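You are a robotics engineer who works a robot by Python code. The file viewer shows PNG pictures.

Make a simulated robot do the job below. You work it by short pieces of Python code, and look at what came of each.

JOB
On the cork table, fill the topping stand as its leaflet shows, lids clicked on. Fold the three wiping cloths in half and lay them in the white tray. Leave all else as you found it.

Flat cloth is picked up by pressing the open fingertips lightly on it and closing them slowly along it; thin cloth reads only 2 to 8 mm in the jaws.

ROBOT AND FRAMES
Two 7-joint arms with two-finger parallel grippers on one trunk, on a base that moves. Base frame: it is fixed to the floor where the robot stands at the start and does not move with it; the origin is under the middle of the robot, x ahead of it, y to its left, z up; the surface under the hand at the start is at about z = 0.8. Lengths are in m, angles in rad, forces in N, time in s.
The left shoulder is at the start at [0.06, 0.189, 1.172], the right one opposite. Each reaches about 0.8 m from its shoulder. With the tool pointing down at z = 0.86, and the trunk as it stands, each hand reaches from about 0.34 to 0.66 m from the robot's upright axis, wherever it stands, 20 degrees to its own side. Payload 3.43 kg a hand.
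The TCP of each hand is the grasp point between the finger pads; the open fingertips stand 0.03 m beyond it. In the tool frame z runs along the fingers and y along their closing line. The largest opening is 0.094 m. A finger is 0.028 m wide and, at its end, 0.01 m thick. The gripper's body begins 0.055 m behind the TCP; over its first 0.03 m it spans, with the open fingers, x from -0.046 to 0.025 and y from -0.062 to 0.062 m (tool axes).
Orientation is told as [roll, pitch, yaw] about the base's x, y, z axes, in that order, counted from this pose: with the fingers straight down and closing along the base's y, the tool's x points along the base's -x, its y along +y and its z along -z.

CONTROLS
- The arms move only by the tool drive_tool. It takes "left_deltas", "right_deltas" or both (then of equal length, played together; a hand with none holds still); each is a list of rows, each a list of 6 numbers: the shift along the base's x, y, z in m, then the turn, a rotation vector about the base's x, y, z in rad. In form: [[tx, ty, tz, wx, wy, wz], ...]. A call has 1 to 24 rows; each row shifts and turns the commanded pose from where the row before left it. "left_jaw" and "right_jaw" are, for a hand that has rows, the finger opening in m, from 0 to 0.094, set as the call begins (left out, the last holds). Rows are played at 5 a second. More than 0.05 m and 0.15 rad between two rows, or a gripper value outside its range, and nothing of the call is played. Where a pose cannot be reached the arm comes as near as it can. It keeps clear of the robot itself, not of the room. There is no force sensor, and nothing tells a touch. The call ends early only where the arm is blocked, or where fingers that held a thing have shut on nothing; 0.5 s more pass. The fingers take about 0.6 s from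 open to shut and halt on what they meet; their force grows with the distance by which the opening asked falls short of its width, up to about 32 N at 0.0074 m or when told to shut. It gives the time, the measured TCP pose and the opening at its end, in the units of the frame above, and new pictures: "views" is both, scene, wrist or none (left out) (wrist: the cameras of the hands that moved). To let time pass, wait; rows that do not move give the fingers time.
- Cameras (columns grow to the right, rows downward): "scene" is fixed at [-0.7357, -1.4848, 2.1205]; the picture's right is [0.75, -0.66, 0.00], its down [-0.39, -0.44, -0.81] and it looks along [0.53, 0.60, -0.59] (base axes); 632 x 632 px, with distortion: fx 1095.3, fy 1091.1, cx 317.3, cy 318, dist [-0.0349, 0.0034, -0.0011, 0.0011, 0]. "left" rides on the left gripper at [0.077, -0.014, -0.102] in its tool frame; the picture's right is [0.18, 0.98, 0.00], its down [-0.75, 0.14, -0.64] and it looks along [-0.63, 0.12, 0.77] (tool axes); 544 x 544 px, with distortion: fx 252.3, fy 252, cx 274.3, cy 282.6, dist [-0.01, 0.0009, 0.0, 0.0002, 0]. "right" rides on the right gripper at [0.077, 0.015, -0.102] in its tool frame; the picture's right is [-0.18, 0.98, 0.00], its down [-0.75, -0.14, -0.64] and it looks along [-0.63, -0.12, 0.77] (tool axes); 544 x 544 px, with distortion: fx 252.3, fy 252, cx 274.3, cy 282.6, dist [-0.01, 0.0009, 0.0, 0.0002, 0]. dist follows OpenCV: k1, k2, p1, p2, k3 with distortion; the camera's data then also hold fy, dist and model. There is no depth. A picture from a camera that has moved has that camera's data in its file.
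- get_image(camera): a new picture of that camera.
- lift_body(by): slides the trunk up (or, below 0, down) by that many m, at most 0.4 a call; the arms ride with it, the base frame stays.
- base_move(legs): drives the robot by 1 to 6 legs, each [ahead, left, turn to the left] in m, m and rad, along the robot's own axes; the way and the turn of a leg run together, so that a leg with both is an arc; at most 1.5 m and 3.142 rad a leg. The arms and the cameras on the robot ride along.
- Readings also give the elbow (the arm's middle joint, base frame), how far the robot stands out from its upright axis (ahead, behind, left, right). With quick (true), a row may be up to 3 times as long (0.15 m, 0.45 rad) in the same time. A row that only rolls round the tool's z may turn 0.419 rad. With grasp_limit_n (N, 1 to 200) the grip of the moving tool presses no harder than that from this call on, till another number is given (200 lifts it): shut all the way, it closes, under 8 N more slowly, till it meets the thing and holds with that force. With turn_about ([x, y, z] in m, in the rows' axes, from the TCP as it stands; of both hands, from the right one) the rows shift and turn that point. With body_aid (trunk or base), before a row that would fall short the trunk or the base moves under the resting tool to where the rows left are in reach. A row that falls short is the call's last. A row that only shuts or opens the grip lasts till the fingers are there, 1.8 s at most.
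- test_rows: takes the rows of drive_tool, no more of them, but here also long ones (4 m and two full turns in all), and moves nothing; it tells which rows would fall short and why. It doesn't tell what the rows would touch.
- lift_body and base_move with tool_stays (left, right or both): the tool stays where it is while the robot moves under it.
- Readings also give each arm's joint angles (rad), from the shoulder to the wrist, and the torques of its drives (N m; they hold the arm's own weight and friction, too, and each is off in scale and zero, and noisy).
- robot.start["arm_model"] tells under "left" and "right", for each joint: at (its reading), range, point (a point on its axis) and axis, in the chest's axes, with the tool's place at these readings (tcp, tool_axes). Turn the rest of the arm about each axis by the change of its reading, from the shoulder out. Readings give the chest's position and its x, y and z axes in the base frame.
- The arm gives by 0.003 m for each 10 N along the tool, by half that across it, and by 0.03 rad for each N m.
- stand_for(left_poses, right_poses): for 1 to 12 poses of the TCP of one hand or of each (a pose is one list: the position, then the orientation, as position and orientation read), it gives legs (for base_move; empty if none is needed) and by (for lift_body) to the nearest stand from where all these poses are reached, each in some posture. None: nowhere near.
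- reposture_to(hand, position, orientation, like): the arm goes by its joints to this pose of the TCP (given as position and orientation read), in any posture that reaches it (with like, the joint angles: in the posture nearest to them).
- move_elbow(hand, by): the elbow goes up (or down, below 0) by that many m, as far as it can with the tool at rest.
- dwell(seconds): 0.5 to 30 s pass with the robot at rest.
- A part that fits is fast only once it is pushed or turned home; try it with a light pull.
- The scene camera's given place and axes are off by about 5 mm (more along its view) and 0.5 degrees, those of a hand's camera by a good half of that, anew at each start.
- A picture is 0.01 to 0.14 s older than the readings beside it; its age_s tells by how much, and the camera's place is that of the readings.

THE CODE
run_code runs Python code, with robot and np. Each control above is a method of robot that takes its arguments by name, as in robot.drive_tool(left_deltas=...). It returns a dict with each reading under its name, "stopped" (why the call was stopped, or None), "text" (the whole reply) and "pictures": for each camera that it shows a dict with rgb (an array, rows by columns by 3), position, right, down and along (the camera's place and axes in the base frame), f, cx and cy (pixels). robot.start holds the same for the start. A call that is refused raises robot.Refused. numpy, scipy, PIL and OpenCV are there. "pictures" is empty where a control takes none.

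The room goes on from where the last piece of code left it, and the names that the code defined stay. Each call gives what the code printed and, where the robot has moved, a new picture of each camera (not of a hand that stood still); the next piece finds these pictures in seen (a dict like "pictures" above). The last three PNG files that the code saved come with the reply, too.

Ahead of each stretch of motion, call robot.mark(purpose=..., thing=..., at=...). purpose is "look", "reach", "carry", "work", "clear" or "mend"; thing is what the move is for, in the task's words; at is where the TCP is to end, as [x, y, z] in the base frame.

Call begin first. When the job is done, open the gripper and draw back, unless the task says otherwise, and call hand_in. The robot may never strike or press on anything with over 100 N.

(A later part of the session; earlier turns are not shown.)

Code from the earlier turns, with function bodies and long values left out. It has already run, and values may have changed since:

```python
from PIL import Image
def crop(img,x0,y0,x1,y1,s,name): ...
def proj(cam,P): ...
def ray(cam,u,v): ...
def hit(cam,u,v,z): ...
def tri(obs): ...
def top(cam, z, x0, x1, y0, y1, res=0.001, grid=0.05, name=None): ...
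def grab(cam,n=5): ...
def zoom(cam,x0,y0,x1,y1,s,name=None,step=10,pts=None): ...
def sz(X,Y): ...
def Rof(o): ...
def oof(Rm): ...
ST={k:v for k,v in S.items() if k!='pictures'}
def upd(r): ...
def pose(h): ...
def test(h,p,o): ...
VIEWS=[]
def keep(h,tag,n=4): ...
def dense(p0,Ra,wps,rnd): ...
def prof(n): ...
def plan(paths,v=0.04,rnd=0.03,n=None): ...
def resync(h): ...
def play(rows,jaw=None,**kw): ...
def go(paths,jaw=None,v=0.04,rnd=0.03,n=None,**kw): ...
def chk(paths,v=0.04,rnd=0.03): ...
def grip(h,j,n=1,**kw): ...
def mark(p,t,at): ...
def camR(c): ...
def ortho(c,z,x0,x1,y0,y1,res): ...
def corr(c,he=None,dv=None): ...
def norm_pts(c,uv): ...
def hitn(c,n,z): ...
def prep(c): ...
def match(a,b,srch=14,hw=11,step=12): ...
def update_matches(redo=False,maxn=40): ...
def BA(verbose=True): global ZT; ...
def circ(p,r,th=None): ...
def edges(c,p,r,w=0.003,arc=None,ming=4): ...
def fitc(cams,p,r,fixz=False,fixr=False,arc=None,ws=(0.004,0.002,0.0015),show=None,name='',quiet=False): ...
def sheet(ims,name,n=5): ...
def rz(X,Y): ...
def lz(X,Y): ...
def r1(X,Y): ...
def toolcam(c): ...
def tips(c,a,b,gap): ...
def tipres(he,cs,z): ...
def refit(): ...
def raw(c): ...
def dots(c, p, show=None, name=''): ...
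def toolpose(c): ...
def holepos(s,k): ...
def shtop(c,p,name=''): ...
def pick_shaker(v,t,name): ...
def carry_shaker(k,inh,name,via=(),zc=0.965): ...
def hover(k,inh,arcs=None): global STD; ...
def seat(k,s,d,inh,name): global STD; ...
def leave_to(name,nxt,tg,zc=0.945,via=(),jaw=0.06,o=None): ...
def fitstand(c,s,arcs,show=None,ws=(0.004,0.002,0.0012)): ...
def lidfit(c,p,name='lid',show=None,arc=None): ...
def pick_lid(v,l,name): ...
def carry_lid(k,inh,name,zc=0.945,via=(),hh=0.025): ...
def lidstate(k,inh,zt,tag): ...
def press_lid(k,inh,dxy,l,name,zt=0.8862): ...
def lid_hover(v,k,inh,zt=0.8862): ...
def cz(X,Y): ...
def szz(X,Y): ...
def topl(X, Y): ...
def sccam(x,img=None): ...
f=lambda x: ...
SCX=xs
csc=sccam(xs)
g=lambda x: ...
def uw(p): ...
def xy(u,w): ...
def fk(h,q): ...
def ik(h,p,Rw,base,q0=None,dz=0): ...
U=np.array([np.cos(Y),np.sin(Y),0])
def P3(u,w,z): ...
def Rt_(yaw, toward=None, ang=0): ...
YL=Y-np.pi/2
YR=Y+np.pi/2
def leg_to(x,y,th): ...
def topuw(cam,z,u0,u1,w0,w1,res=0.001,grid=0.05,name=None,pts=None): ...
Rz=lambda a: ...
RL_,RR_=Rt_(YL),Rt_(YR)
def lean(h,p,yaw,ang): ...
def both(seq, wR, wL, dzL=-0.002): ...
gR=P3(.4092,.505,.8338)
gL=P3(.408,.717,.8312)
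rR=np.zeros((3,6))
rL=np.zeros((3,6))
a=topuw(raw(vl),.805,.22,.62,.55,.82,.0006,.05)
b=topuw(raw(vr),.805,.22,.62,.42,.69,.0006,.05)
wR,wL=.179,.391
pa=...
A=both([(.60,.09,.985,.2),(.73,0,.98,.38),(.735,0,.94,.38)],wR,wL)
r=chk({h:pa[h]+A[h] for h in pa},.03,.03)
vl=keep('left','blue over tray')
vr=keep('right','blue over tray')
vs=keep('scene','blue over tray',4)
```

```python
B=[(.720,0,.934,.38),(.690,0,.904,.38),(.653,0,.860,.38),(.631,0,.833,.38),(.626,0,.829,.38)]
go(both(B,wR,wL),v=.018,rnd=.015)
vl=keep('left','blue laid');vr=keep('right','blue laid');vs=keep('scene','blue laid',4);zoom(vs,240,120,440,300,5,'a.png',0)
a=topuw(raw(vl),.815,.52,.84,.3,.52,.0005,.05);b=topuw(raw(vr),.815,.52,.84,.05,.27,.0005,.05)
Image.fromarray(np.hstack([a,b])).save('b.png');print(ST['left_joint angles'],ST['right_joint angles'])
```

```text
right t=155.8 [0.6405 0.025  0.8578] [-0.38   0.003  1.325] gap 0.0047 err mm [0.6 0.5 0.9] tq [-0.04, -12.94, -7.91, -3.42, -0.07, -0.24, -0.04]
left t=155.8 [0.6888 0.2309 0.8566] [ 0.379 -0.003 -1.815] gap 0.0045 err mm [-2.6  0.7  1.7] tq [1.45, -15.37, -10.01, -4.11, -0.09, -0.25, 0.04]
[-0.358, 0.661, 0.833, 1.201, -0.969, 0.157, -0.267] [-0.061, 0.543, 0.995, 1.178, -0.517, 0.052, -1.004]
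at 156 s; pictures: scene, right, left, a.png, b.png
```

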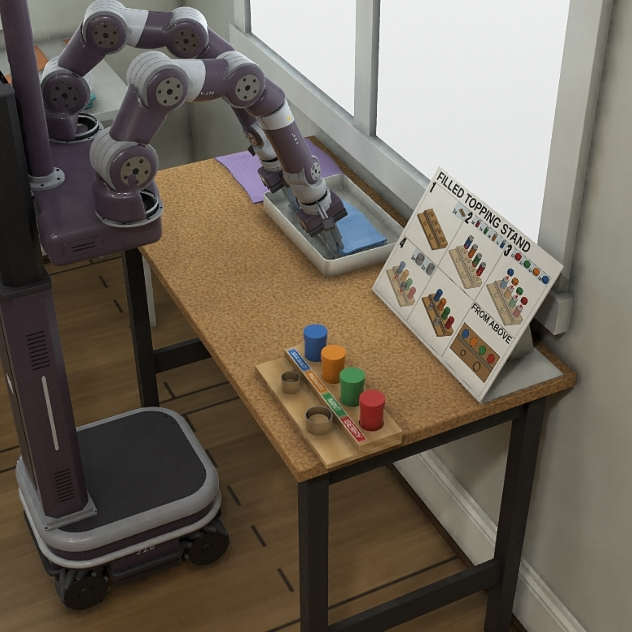

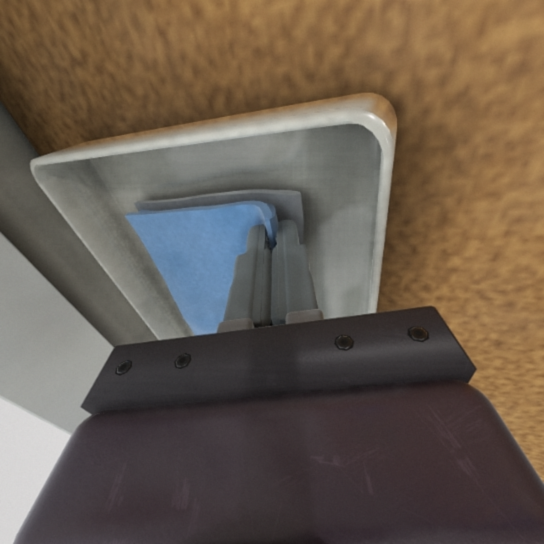

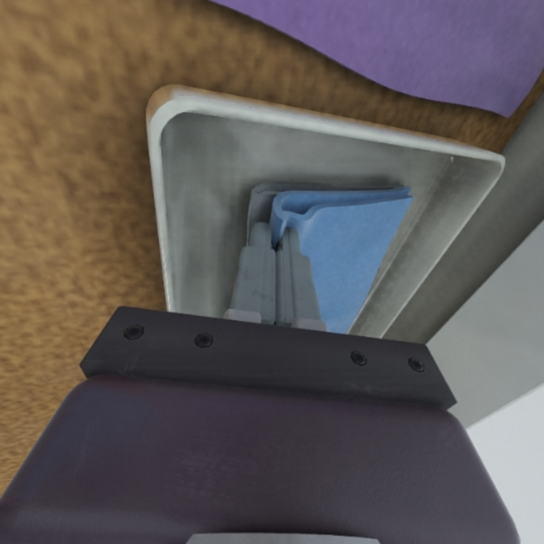

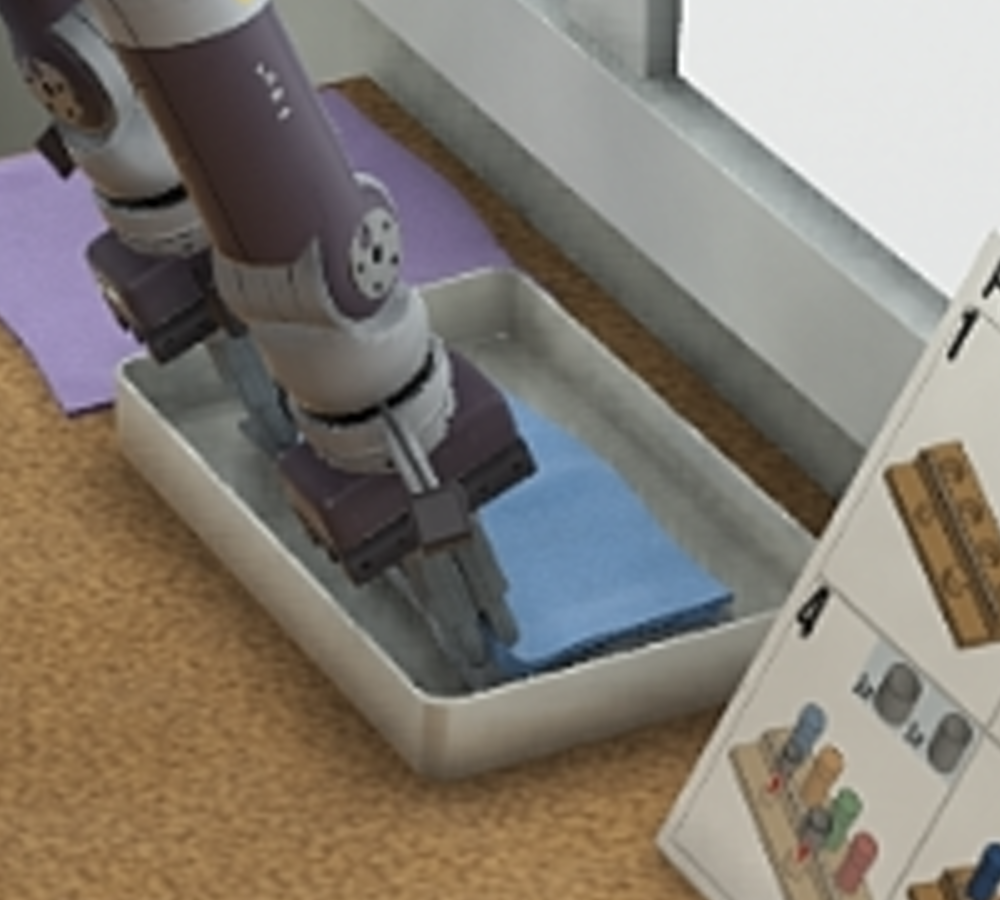

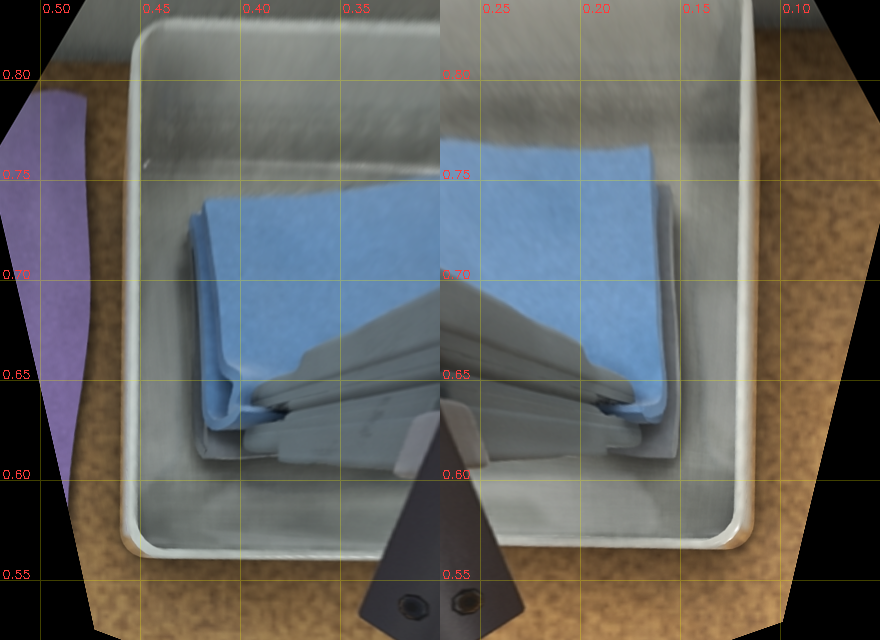

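```python
print('wheel',uw(hit(csc,210,550,.06)),uw(hit(csc,85,592,.06)),'base',uw(ST['robot x, y, heading'][:2]))
mark('clear','blue wiping cloth',P3(.595,wR,.93))
play({'right':np.zeros((1,6)),'left':np.zeros((1,6))},{'right':0.022,'left':0.022})
go(both([(.614,0,.838,.38),(.608,0,.859,.36),(.60,0,.90,.25)],wR,wL),v=.025,rnd=.01)
vl=keep('left','blue left');vr=keep('right','blue left')
a=topuw(raw(vl),.818,.52,.84,.25,.52,.0005,.05);b=topuw(raw(vr),.818,.52,.84,.05,.32,.0005,.05)
Image.fromarray(np.hstack([a,b])).save('b.png')
b0=uw(ST['robot x, y, heading'][:2]);db=np.array([.215,.395])-b0
pa={'right':[(P3(.58,.27,.945),Rt_(YR,-U,.1)),(P3(.694-db[0],.503-db[1],.925),RR_)],'left':[(P3(.58,.48,.945),Rt_(YL,-U,.1)),(P3(.690-db[0],.712-db[1],.925),RL_)]}
r=chk(pa,.045,.04);print(r);assert 'every' in r
mark('reach','purple wiping cloth',P3(.694,.503,.836));go(pa,{'left':0.05,'right':0.05},v=.045,rnd=.04)
vs=keep('scene','blue in tray',6);zoom(vs,250,160,420,290,6,'a.png',0);
```

```text
wheel [0.25727807 0.14999113] [-0.0617464   0.16622563] base [0.09222889 0.34724022]
right t=156.3 [0.6408 0.0249 0.8577] [-0.379  0.003  1.324] gap 0.0217 err mm [0.9 0.4 0.8] tq [0.22, -13.02, -8.48, -3.32, -0.1, -0.37, -0.03]
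left t=156.3 [0.689  0.2309 0.8565] [ 0.375 -0.004 -1.815] gap 0.0215 err mm [-2.4  0.7  1.6] tq [1.08, -15.89, -9.61, -3.88, -0.22, -0.23, 0.06]
right t=157.8 [0.6187 0.0297 0.9296] [-0.248 -0.002  1.325] gap 0.0217 err mm [ 0.4 -0.2  0.5] tq [0.13, -13.6, -7.96, -3.8, -0.03, -0.19, -0.03]
left t=157.8 [0.667  0.2356 0.9287] [ 0.253  0.002 -1.815] gap 0.0215 err mm [-2.7  0.   1.6] tq [1.31, -15.27, -9.69, -4.13, -0.05, -0.27, -0.01]
every row is in reach
right t=160.4 [0.6653 0.3026 0.9257] [-0.002  0.003  1.327] gap 0.0498 err mm [ 0.8 -0.5  0.7] tq [-0.07, -17.31, -8.92, -4.57, -0.14, -0.03, 0.04]
left t=160.4 [0.7096 0.5073 0.9261] [-0.002 -0.004 -1.819] gap 0.0495 err mm [-1.7  0.5  1.1] tq [1.27, -16.32, -9.29, -3.76, -0.1, -0.16, 0.05]
at 160 s; pictures: scene, right, left, b.png, a.png
```

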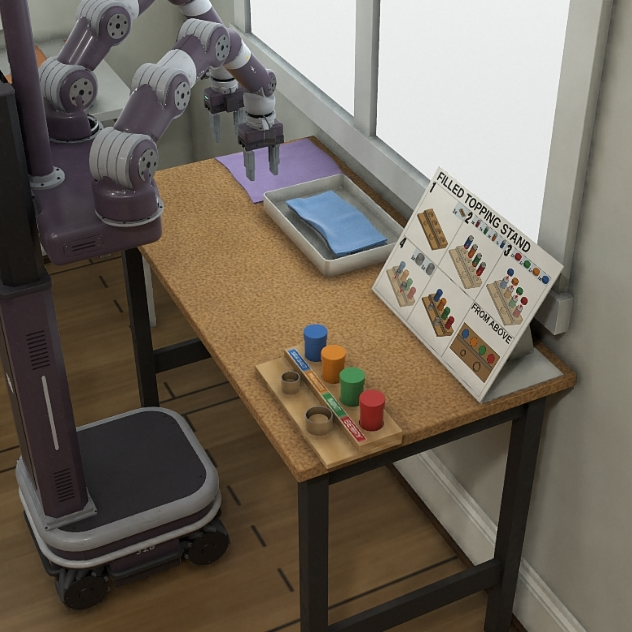

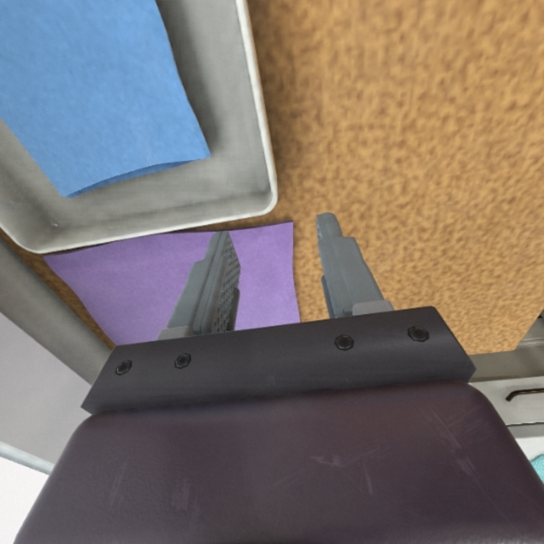

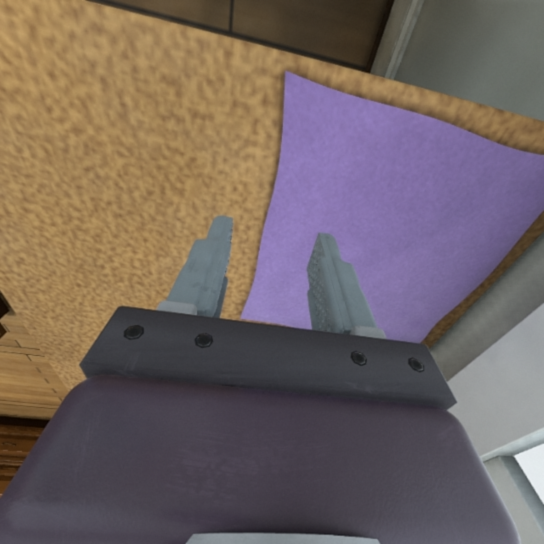

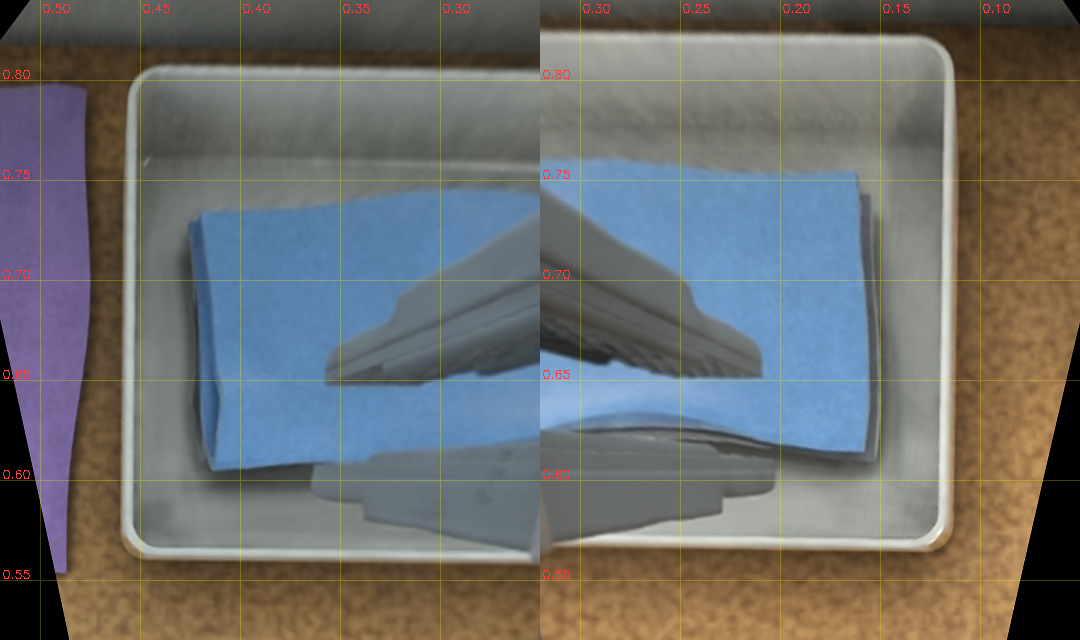

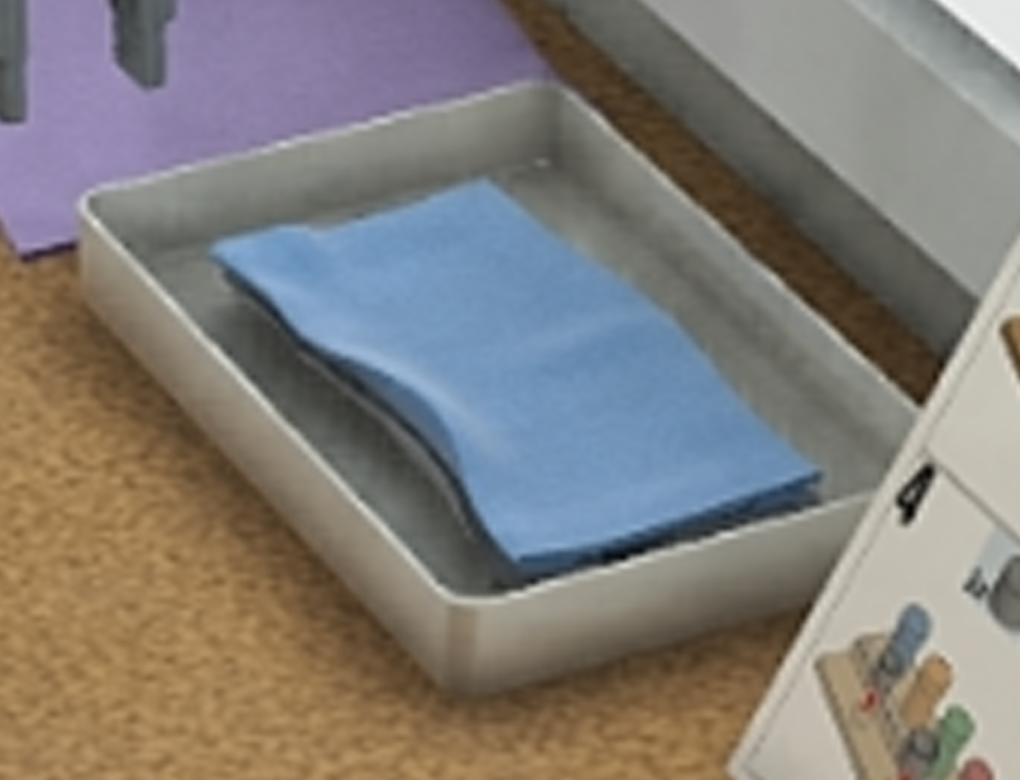

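```python
vr_b=keep('right','blue in tray side');vs_b=vs
lg=leg_to(*xy(.215,.395),ST['robot x, y, heading'][2]);print(lg)
r=upd(robot.base_move(legs=[lg]));print(r['stopped'],r['robot x, y, heading'],r['clock'],r['stands out'])
for h in('left','right'): resync(h)
print(uw(ST['robot x, y, heading'][:2]),[(uw(pose(h)[0]),pose(h)[0][2]) for h in('left','right')])
vl=keep('left','over purple');vr=keep('right','over purple')
a=topuw(raw(vl),.803,.5,.9,.5,.8,.0005,.05);b=topuw(raw(vr),.803,.5,.9,.35,.73,.0005,.05)
Image.fromarray(np.hstack([a,b])).save('a.png')
```

```text
[0.12253077826916382, 0.048373033680617024, 0.0]
None [0.3129, 0.3311, -0.252] 162.4 [0.53, 0.26, 0.42, 0.28]
[0.22324557 0.39710834] [(array([0.69123562, 0.71078965]), np.float64(0.9269)), (array([0.69715794, 0.50199086]), np.float64(0.926))]
at 162 s; pictures: scene, right, left, a.png
```

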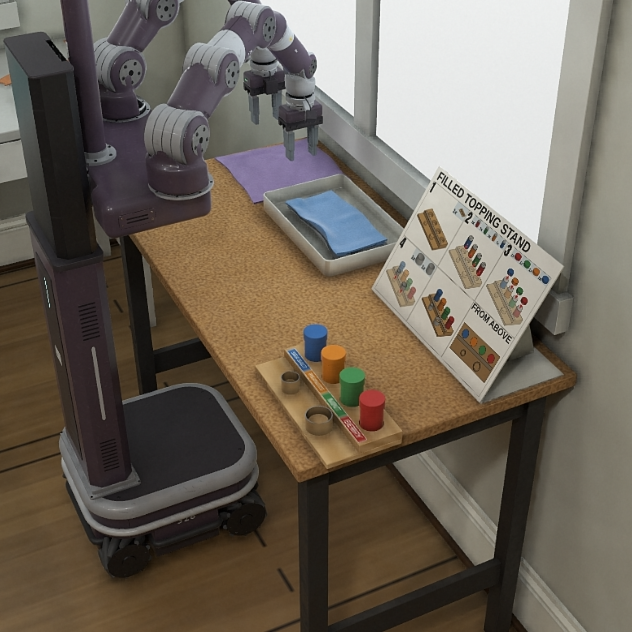

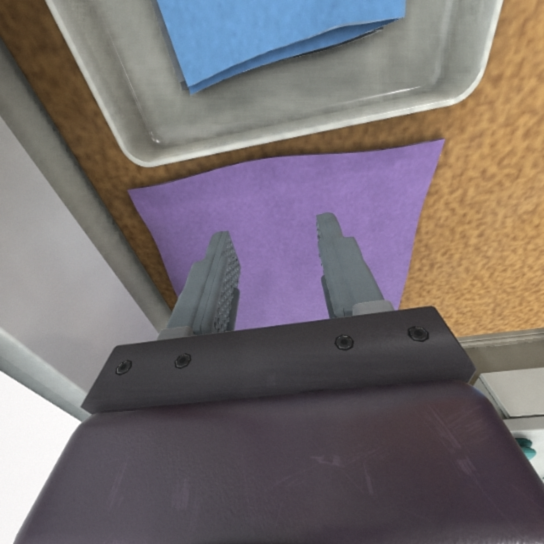

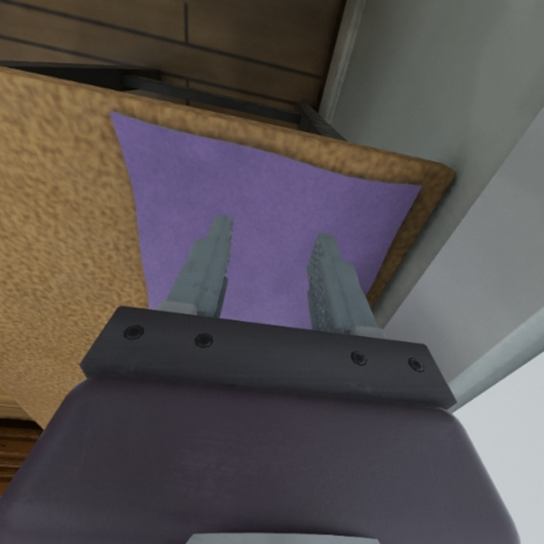

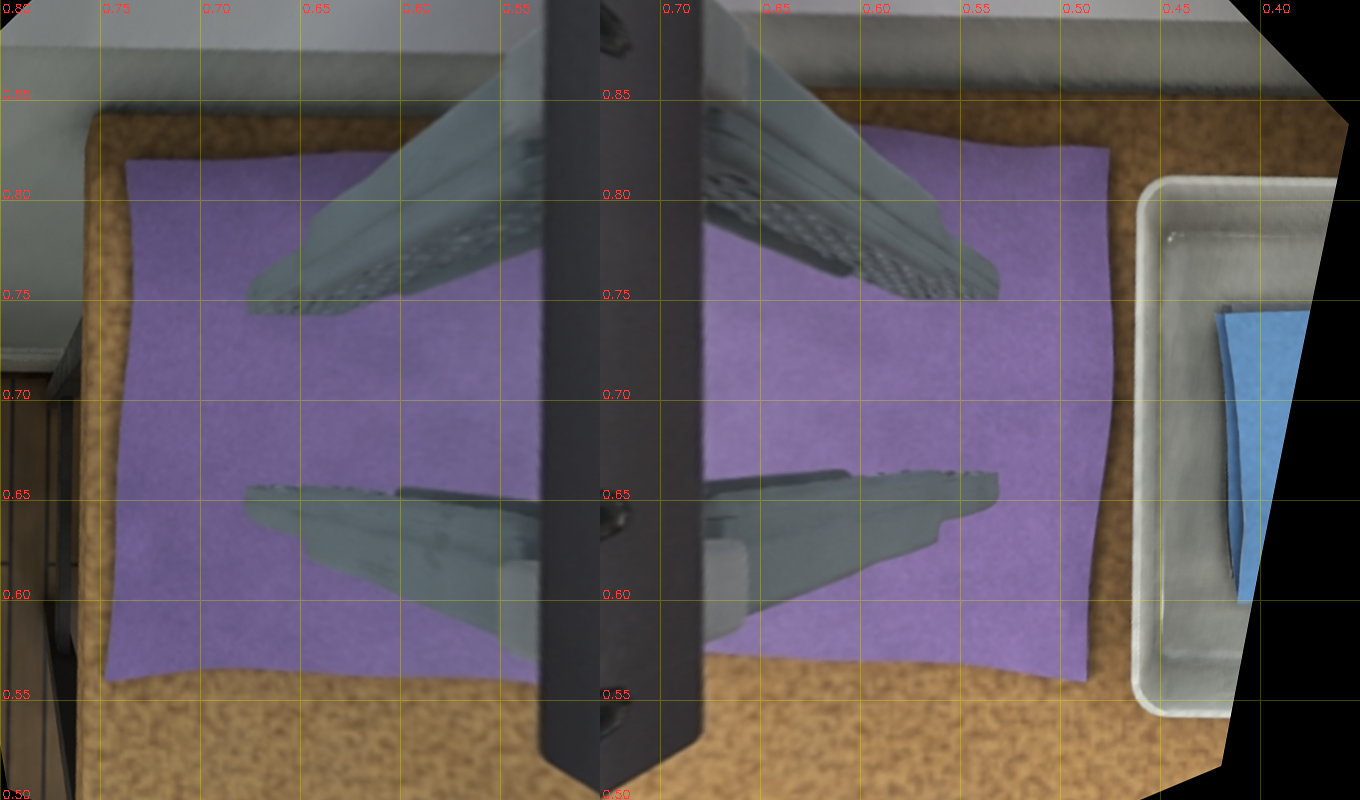

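```python
gR=P3(.6935,.500,.8352);gL=P3(.6932,.715,.832)
pa={'right':[(gR+[0,0,.05],RR_),(gR+[0,0,.012],RR_),(gR,RR_)],'left':[(gL+[0,0,.05],RL_),(gL+[0,0,.012],RL_),(gL,RL_)]}
r=chk(pa,.022,.02);print(r);assert 'every' in r
go(pa,v=.022,rnd=.02)
```

```text
every row is in reach
right t=164.0 [0.7946 0.3169 0.8384] [-0.005  0.002  1.323] gap 0.0498 err mm [0.5 0.  3.2] tq [0.17, -13.89, -5.82, -2.09, -0.01, 0.02, -0.01]
left t=164.0 [0.8462 0.525  0.8333] [ 0.    -0.004 -1.82 ] gap 0.0495 err mm [ 0.3 -0.5  1.3] tq [2.09, -14.69, -7.53, -2.47, -0.15, -0.1, 0.02]
at 164 s; pictures: scene, right, left
```

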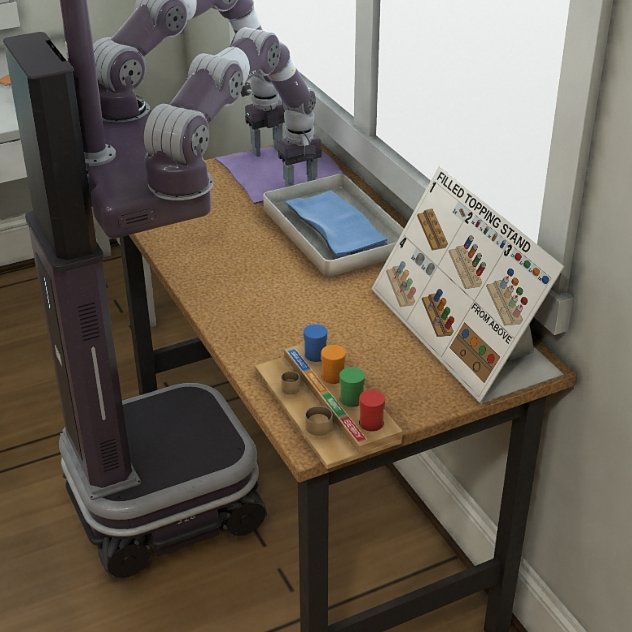

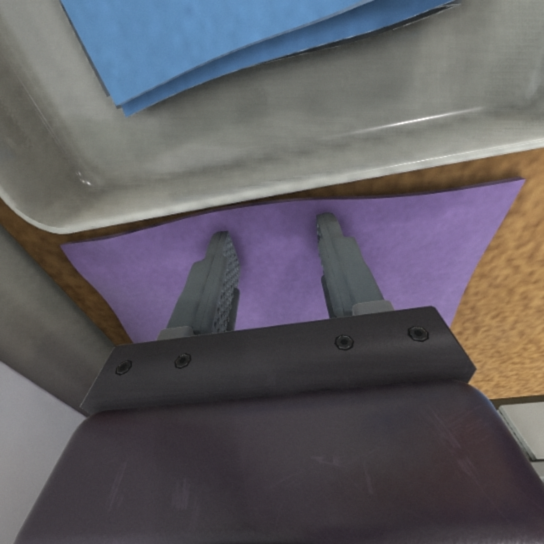

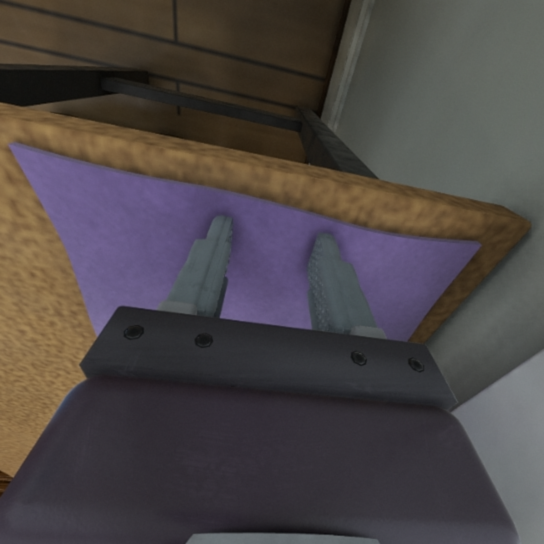

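```python
mark('work','purple wiping cloth',gR+[0,0,.003])
rR=np.zeros((3,6));rL=np.zeros((3,6));rR[0,2]=.0007;rL[0,2]=-.0006
play({'right':rR,'left':rL},{'right':0.0,'left':0.0},grasp_limit_n=7)
play({'right':np.zeros((1,6)),'left':np.zeros((1,6))},{'right':0.0,'left':0.0},grasp_limit_n=25)
vl2=keep('left','purple pinched');vr2=keep('right','purple pinched')
a=topuw(raw(vl2),.805,.5,.9,.55,.82,.0006,.05);b=topuw(raw(vr2),.805,.5,.9,.42,.69,.0006,.05)
Image.fromarray(np.hstack([a,b])).save('a.png')
# heights of stack and rim, from two right-hand views and the scene camera
cs=sccam(SCX,vs_b)
def sB(X,Y_): return (cs,250+X/6,160+Y_/6)
for n,o in {'blue far-left corner':[(raw(vr),186,91),(raw(vr2),117,107),sB(487,178)],'floor dot':[(raw(vr),156,141),(raw(vr2),87,181),sB(541,162)]}.items():
    for oo in(o[:2],[o[0],o[2]]):
        p,e=tri(oo);print(n,uw(p).round(3),p[2].round(3),e)
vbl=[x for x in VIEWS if x['tag']=='blue left' and x['hand']=='right'][0]
e1=[hit(raw(vbl),*proj(raw(vbl),P3(.633,.27,.818)),z) for z in(.82,.83,.84,.85)];print('bulge hand',[uw(p).round(3) for p in e1])
print('bulge scene',[uw(hit(*sB(400,380),z)).round(3) for z in(.82,.83,.84,.85)])
print('sill edge',[[uw(hit(raw(vr),*proj(raw(vr),P3(.889,.45,.803)),z))[0].round(3) for z in(.82,.84,.86,.88)]],[uw(hit(cs,385,190,z))[0].round(3) for z in(.82,.84,.86,.88)])
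zoom(cs,300,100,440,260,6,'b.png',10);
```

```text
right t=168.7 [0.7947 0.3171 0.8386] [ 0.002 -0.005  1.325] gap 0.007 err mm [0.6 0.2 2.7] tq [1.41, -14.37, -6.63, -2.88, -0.45, -0.1, -0.05]
left t=168.7 [0.8461 0.5253 0.8332] [ 0.002  0.002 -1.817] gap 0.006 err mm [ 0.2 -0.2  1.8] tq [1.56, -14.31, -7.36, -2.48, -0.12, -0.19, 0.03]
right t=169.5 [0.7946 0.3173 0.8385] [-0.005 -0.003  1.325] gap 0.0045 err mm [0.5 0.4 2.6] tq [1.35, -14.73, -6.7, -3.32, -0.37, -0.13, -0.03]
left t=169.5 [0.8462 0.5252 0.8331] [ 0.     0.    -1.817] gap 0.0045 err mm [ 0.3 -0.3  1.7] tq [1.05, -14.34, -7.69, -3.41, 0.06, -0.42, 0.02]
blue far-left corner [0.74 0.42] 0.82 [0.0003, 0.0003]
blue far-left corner [0.741 0.42 ] 0.824 [0.0014, 0.0014]
floor dot [0.778 0.444] 0.811 [0.0, 0.0]
floor dot [0.78  0.444] 0.809 [0.0008, 0.0008]
bulge hand [array([0.632, 0.268]), array([0.628, 0.26 ]), array([0.624, 0.252]), array([0.621, 0.244])]
bulge scene [array([0.642, 0.303]), array([0.634, 0.288]), array([0.626, 0.274]), array([0.619, 0.259])]
sill edge [[np.float64(0.873), np.float64(0.855), np.float64(0.836), np.float64(0.817)]] [np.float64(0.86), np.float64(0.842), np.float64(0.823), np.float64(0.804)]
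at 170 s; pictures: scene, right, left, a.png, b.png
```

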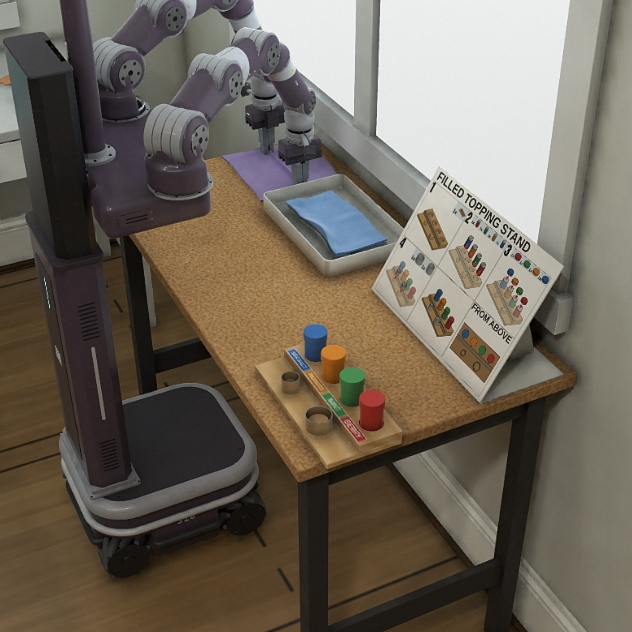

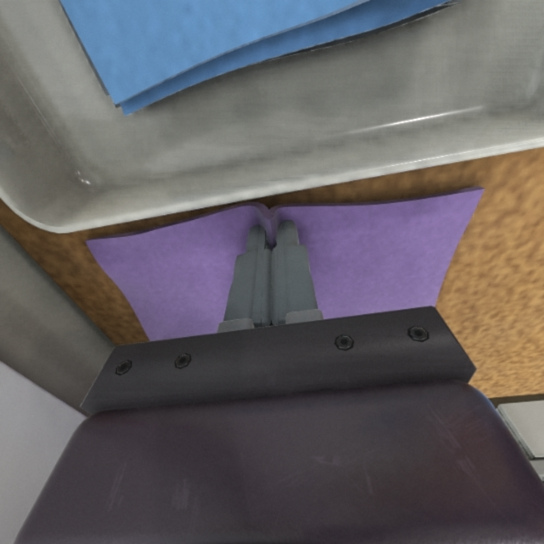

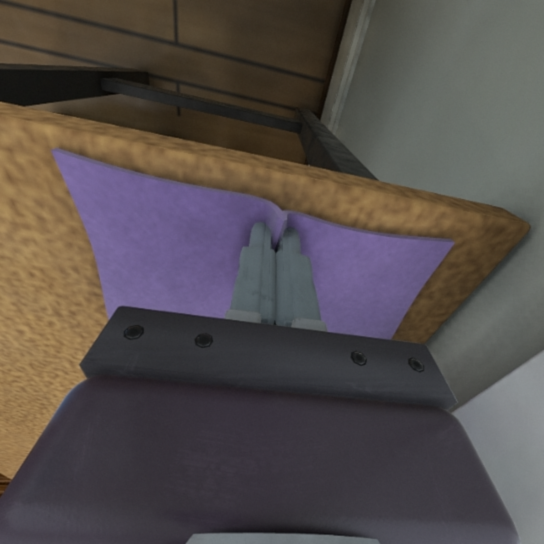

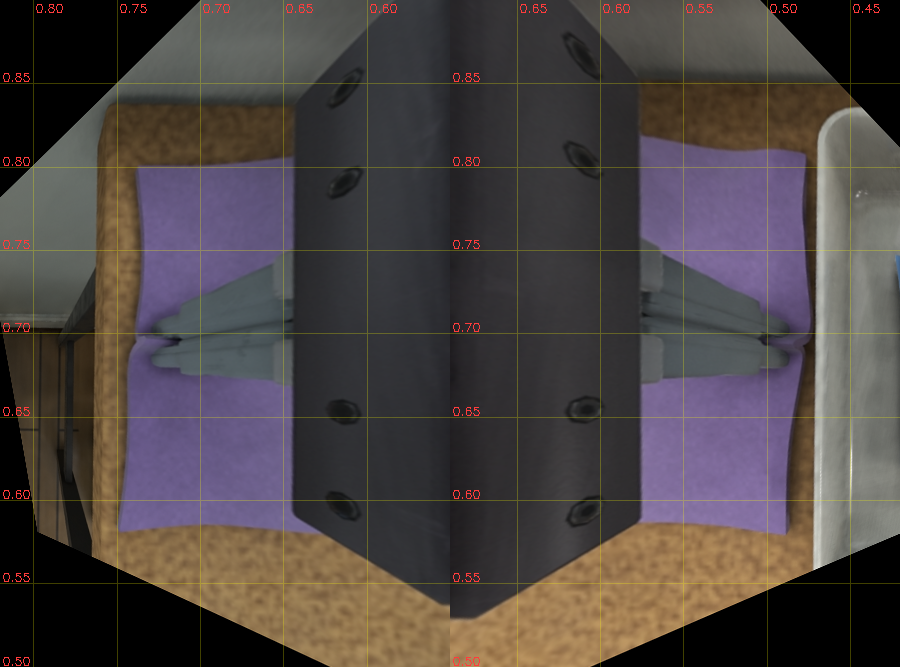

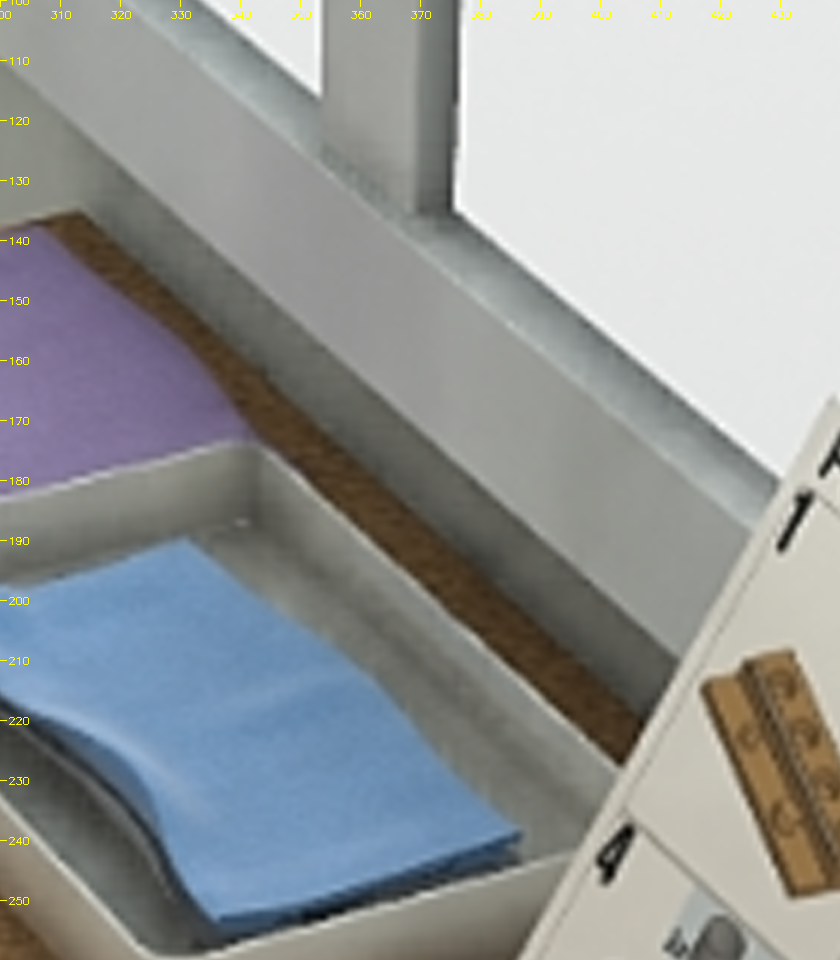

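```python
wR,wL=.178,.393
def both2(seq):
    pa=both(seq,wR,wL,dzL=-.003);pa['left']=[(p-U*.003,Rm) for p,Rm in pa['left']];return pa
pa={'right':[(P3(.6935,.500,.955),RR_),(P3(.67,.495,1.02),RR_)],'left':[(P3(.6932,.715,.95),RL_),(P3(.668,.71,1.016),RL_)]}
A=both2([(.602,.03,.995,0),(.598,0,.98,0),(.600,0,.948,0)])
B=both2([(.63,0,.935,-.03),(.665,0,.908,-.06),(.705,0,.868,-.1),(.735,0,.840,-.12),(.742,0,.836,-.12)])
r=chk({h:pa[h]+A[h]+B[h] for h in pa},.03,.03);print(r);assert 'every' in r
mark('work','purple wiping cloth',pa['right'][1][0]);go(pa,v=.026,rnd=.03)
vl=keep('left','purple hanging');vr=keep('right','purple hanging');sheet([zoom(x,200,110,360,290,3,None,0) for x in(vl,vr)],'b.png')
assert min(ST['left_finger_gap'],ST['right_finger_gap'])>0.003
mark('carry','purple wiping cloth',P3(.745,wR,.866));go(A,v=.032,rnd=.03)
vl=keep('left','purple over tray');vr=keep('right','purple over tray');vs=keep('scene','purple over tray',4);zoom(vs,220,120,420,300,5,'a.png',0);
```

```text
every row is in reach
right t=171.8 [0.7706 0.3179 1.0197] [-0.002  0.     1.325] gap 0.0045 err mm [ 0.5  0.2 -0.3] tq [0.63, -15.23, -8.7, -5.12, -0.16, 0.1, -0.01]
left t=171.8 [0.8202 0.5272 1.0154] [ 0.     0.    -1.817] gap 0.0045 err mm [-0.1  0.4 -0.6] tq [1.14, -14.06, -9.65, -4.8, -0.15, -0.16, 0.07]
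right t=175.7 [0.626  0.0279 0.9782] [-0.002 -0.002  1.325] gap 0.0045 err mm [0.7 0.7 0.2] tq [0.38, -10.33, -6.75, -3.1, -0.05, 0.01, -0.05]
left t=175.7 [0.6756 0.2361 0.9745] [ 0.002  0.005 -1.817] gap 0.0045 err mm [ 1.1 -0.4 -0.5] tq [1.26, -12.86, -9.17, -3.92, -0.07, -0.14, 0.05]
at 176 s; pictures: scene, right, left, b.png, a.png
```

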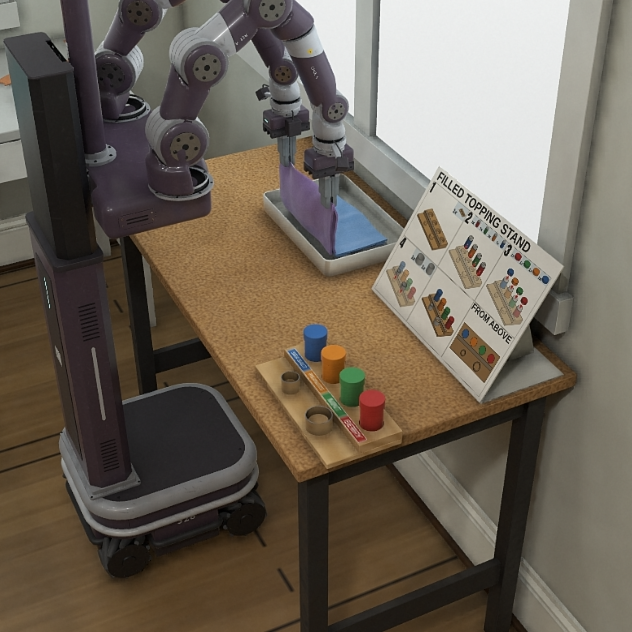

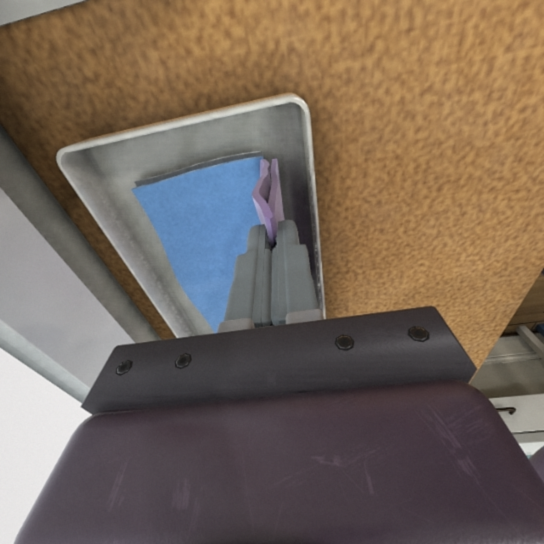

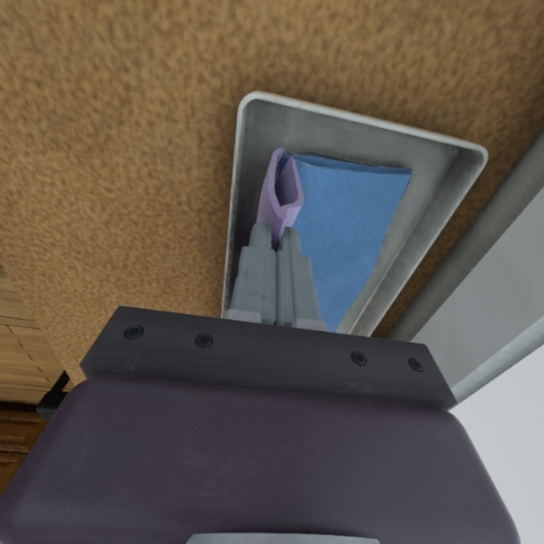

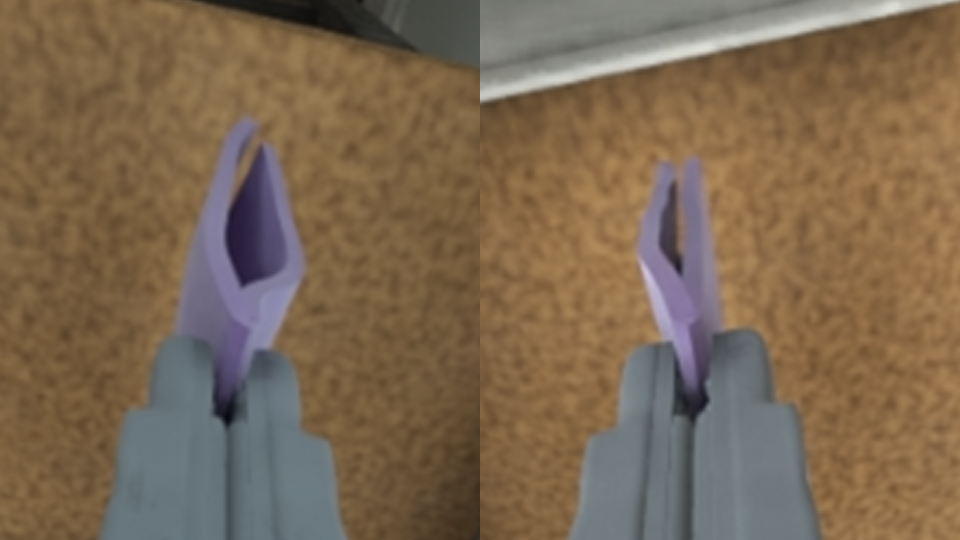

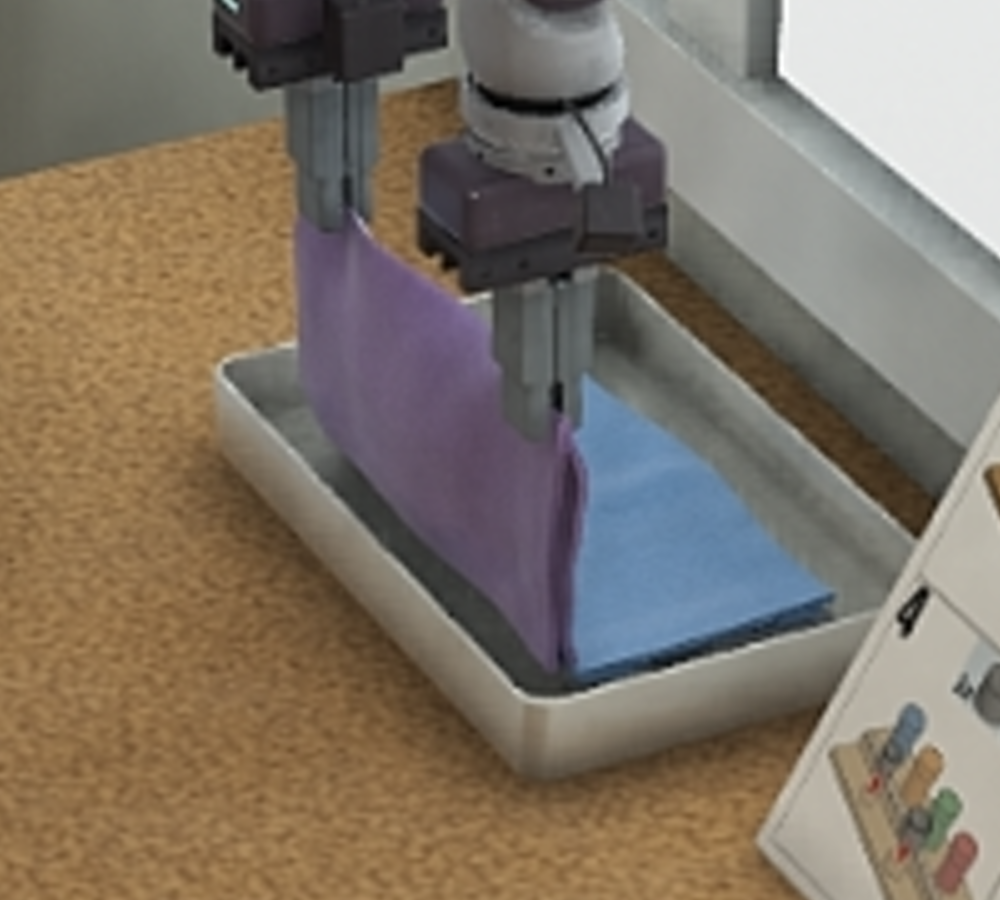

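```python
go(B,v=.018,rnd=.015)
vl=keep('left','purple laid');vr=keep('right','purple laid');vs=keep('scene','purple laid',4);zoom(vs,240,120,440,300,5,'a.png',0)
a=topuw(raw(vl),.828,.52,.84,.3,.52,.0005,.05);b=topuw(raw(vr),.828,.52,.84,.05,.27,.0005,.05)
Image.fromarray(np.hstack([a,b])).save('b.png');print(ST['left_joint angles'],ST['right_joint angles'])
```

```text
right t=178.6 [ 0.7671 -0.0072  0.8654] [0.122 0.002 1.326] gap 0.0045 err mm [ 0.6  1.  -0.4] tq [0.35, -16.41, -7.96, -3.74, -0.06, -0.09, 0.0]
left t=178.6 [0.8164 0.2017 0.8628] [-0.12  -0.002 -1.817] gap 0.0045 err mm [0.7 0.6 0. ] tq [1.38, -19.27, -10.11, -4.64, -0.15, -0.24, 0.1]
[-0.365, 1.196, 0.11, 1.08, 0.059, 0.866, -1.241] [0.045, 1.07, 0.195, 1.227, -0.012, 0.768, -1.616]
at 179 s; pictures: scene, right, left, a.png, b.png
```

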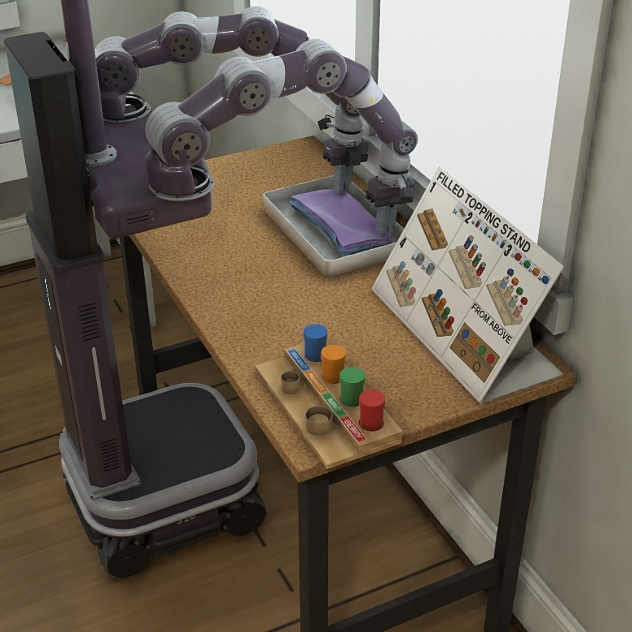

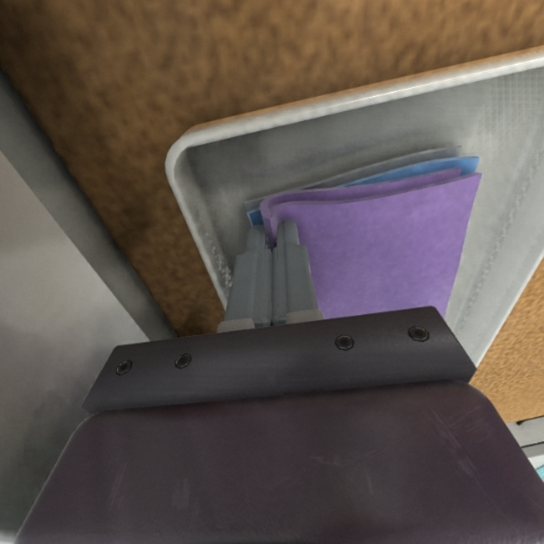

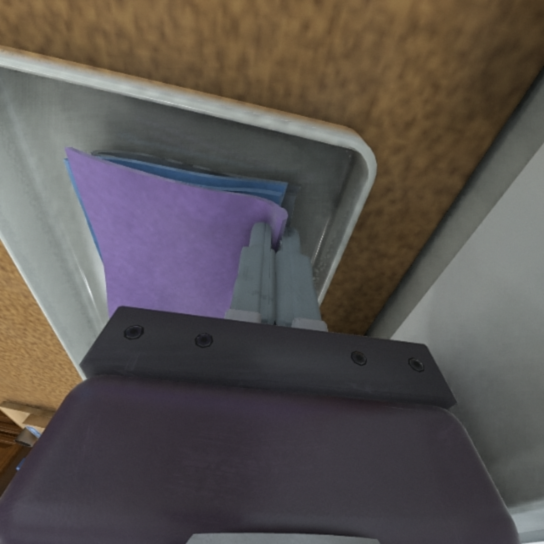

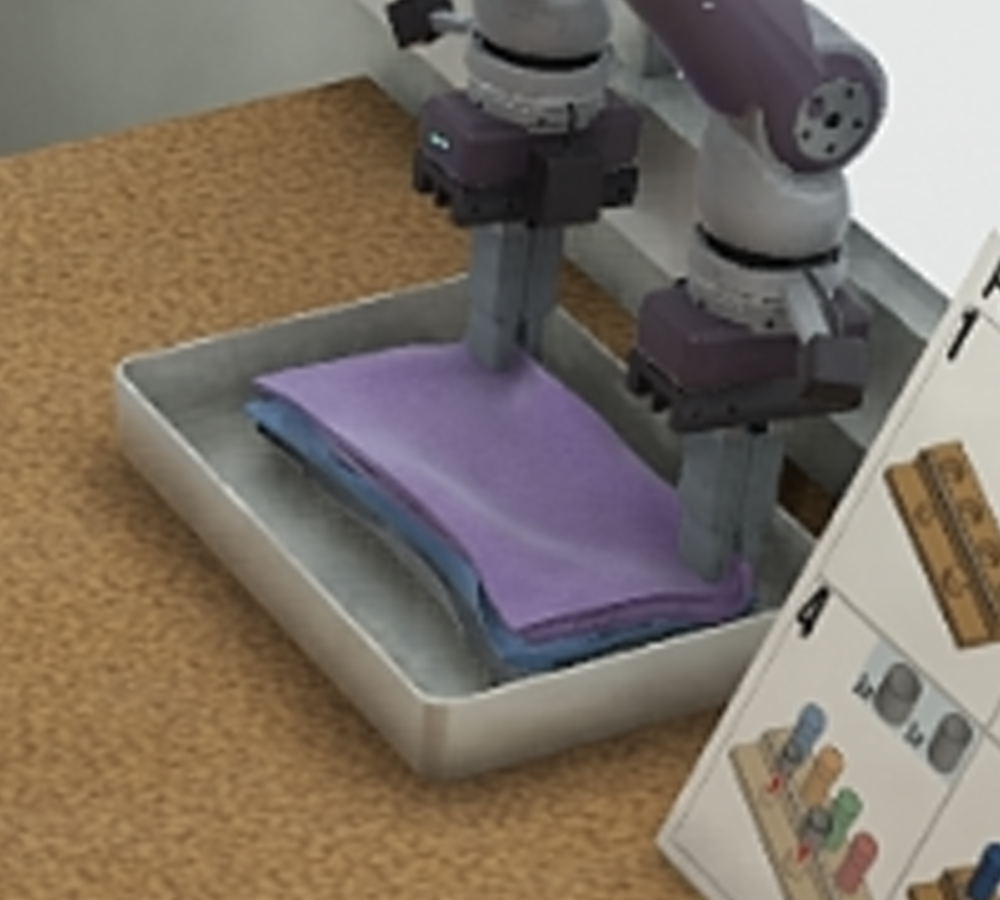

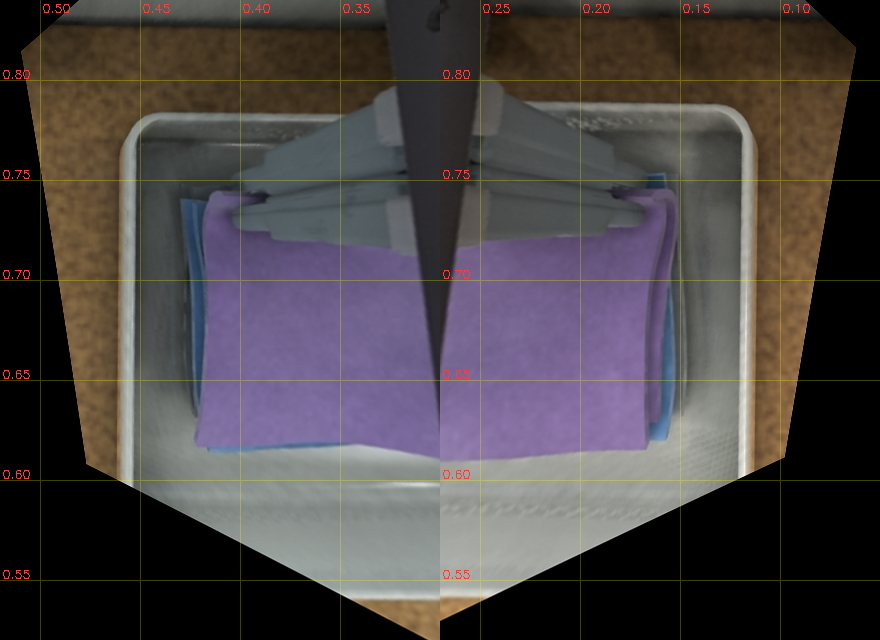

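```python
mark('clear','purple wiping cloth',P3(.70,wR,.94))
play({'right':np.zeros((1,6)),'left':np.zeros((1,6))},{'right':0.02,'left':0.02})
pa=both2([(.749,0,.845,-.1),(.751,0,.866,-.06),(.72,0,.915,0),(.69,0,.925,0)])
r=chk(pa,.025,.01);print(r);assert 'every' in r
go(pa,v=.025,rnd=.012)
vl=keep('left','purple left');vr=keep('right','purple left');vs=keep('scene','purple left',6);zoom(vs,250,150,420,290,6,'a.png',0)
a=topuw(raw(vl),.83,.52,.84,.2,.52,.0005,.05);b=topuw(raw(vr),.83,.52,.84,.05,.37,.0005,.05)
Image.fromarray(np.hstack([a,b])).save('b.png')
```

```text
right t=179.2 [ 0.7674 -0.0075  0.8656] [0.124 0.002 1.326] gap 0.0195 err mm [ 0.9  0.7 -0.2] tq [0.5, -16.13, -8.61, -3.95, -0.15, 0.14, -0.04]
left t=179.2 [0.8167 0.2013 0.8619] [-0.12  -0.002 -1.817] gap 0.0195 err mm [ 1.   0.2 -0.9] tq [1.11, -18.67, -10.49, -4.83, -0.05, -0.02, 0.07]
every row is in reach
right t=180.9 [0.7137 0.0059 0.9543] [0.    0.    1.326] gap 0.0195 err mm [ 1.1  0.6 -0.7] tq [0.29, -13.35, -7.98, -4.05, -0.13, 0.02, -0.01]
left t=180.9 [0.7634 0.2151 0.951 ] [ 0.002  0.004 -1.817] gap 0.0195 err mm [ 1.6  0.5 -1. ] tq [1.52, -15.85, -10.11, -4.31, 0.01, -0.1, 0.0]
at 181 s; pictures: scene, right, left, a.png, b.png
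```

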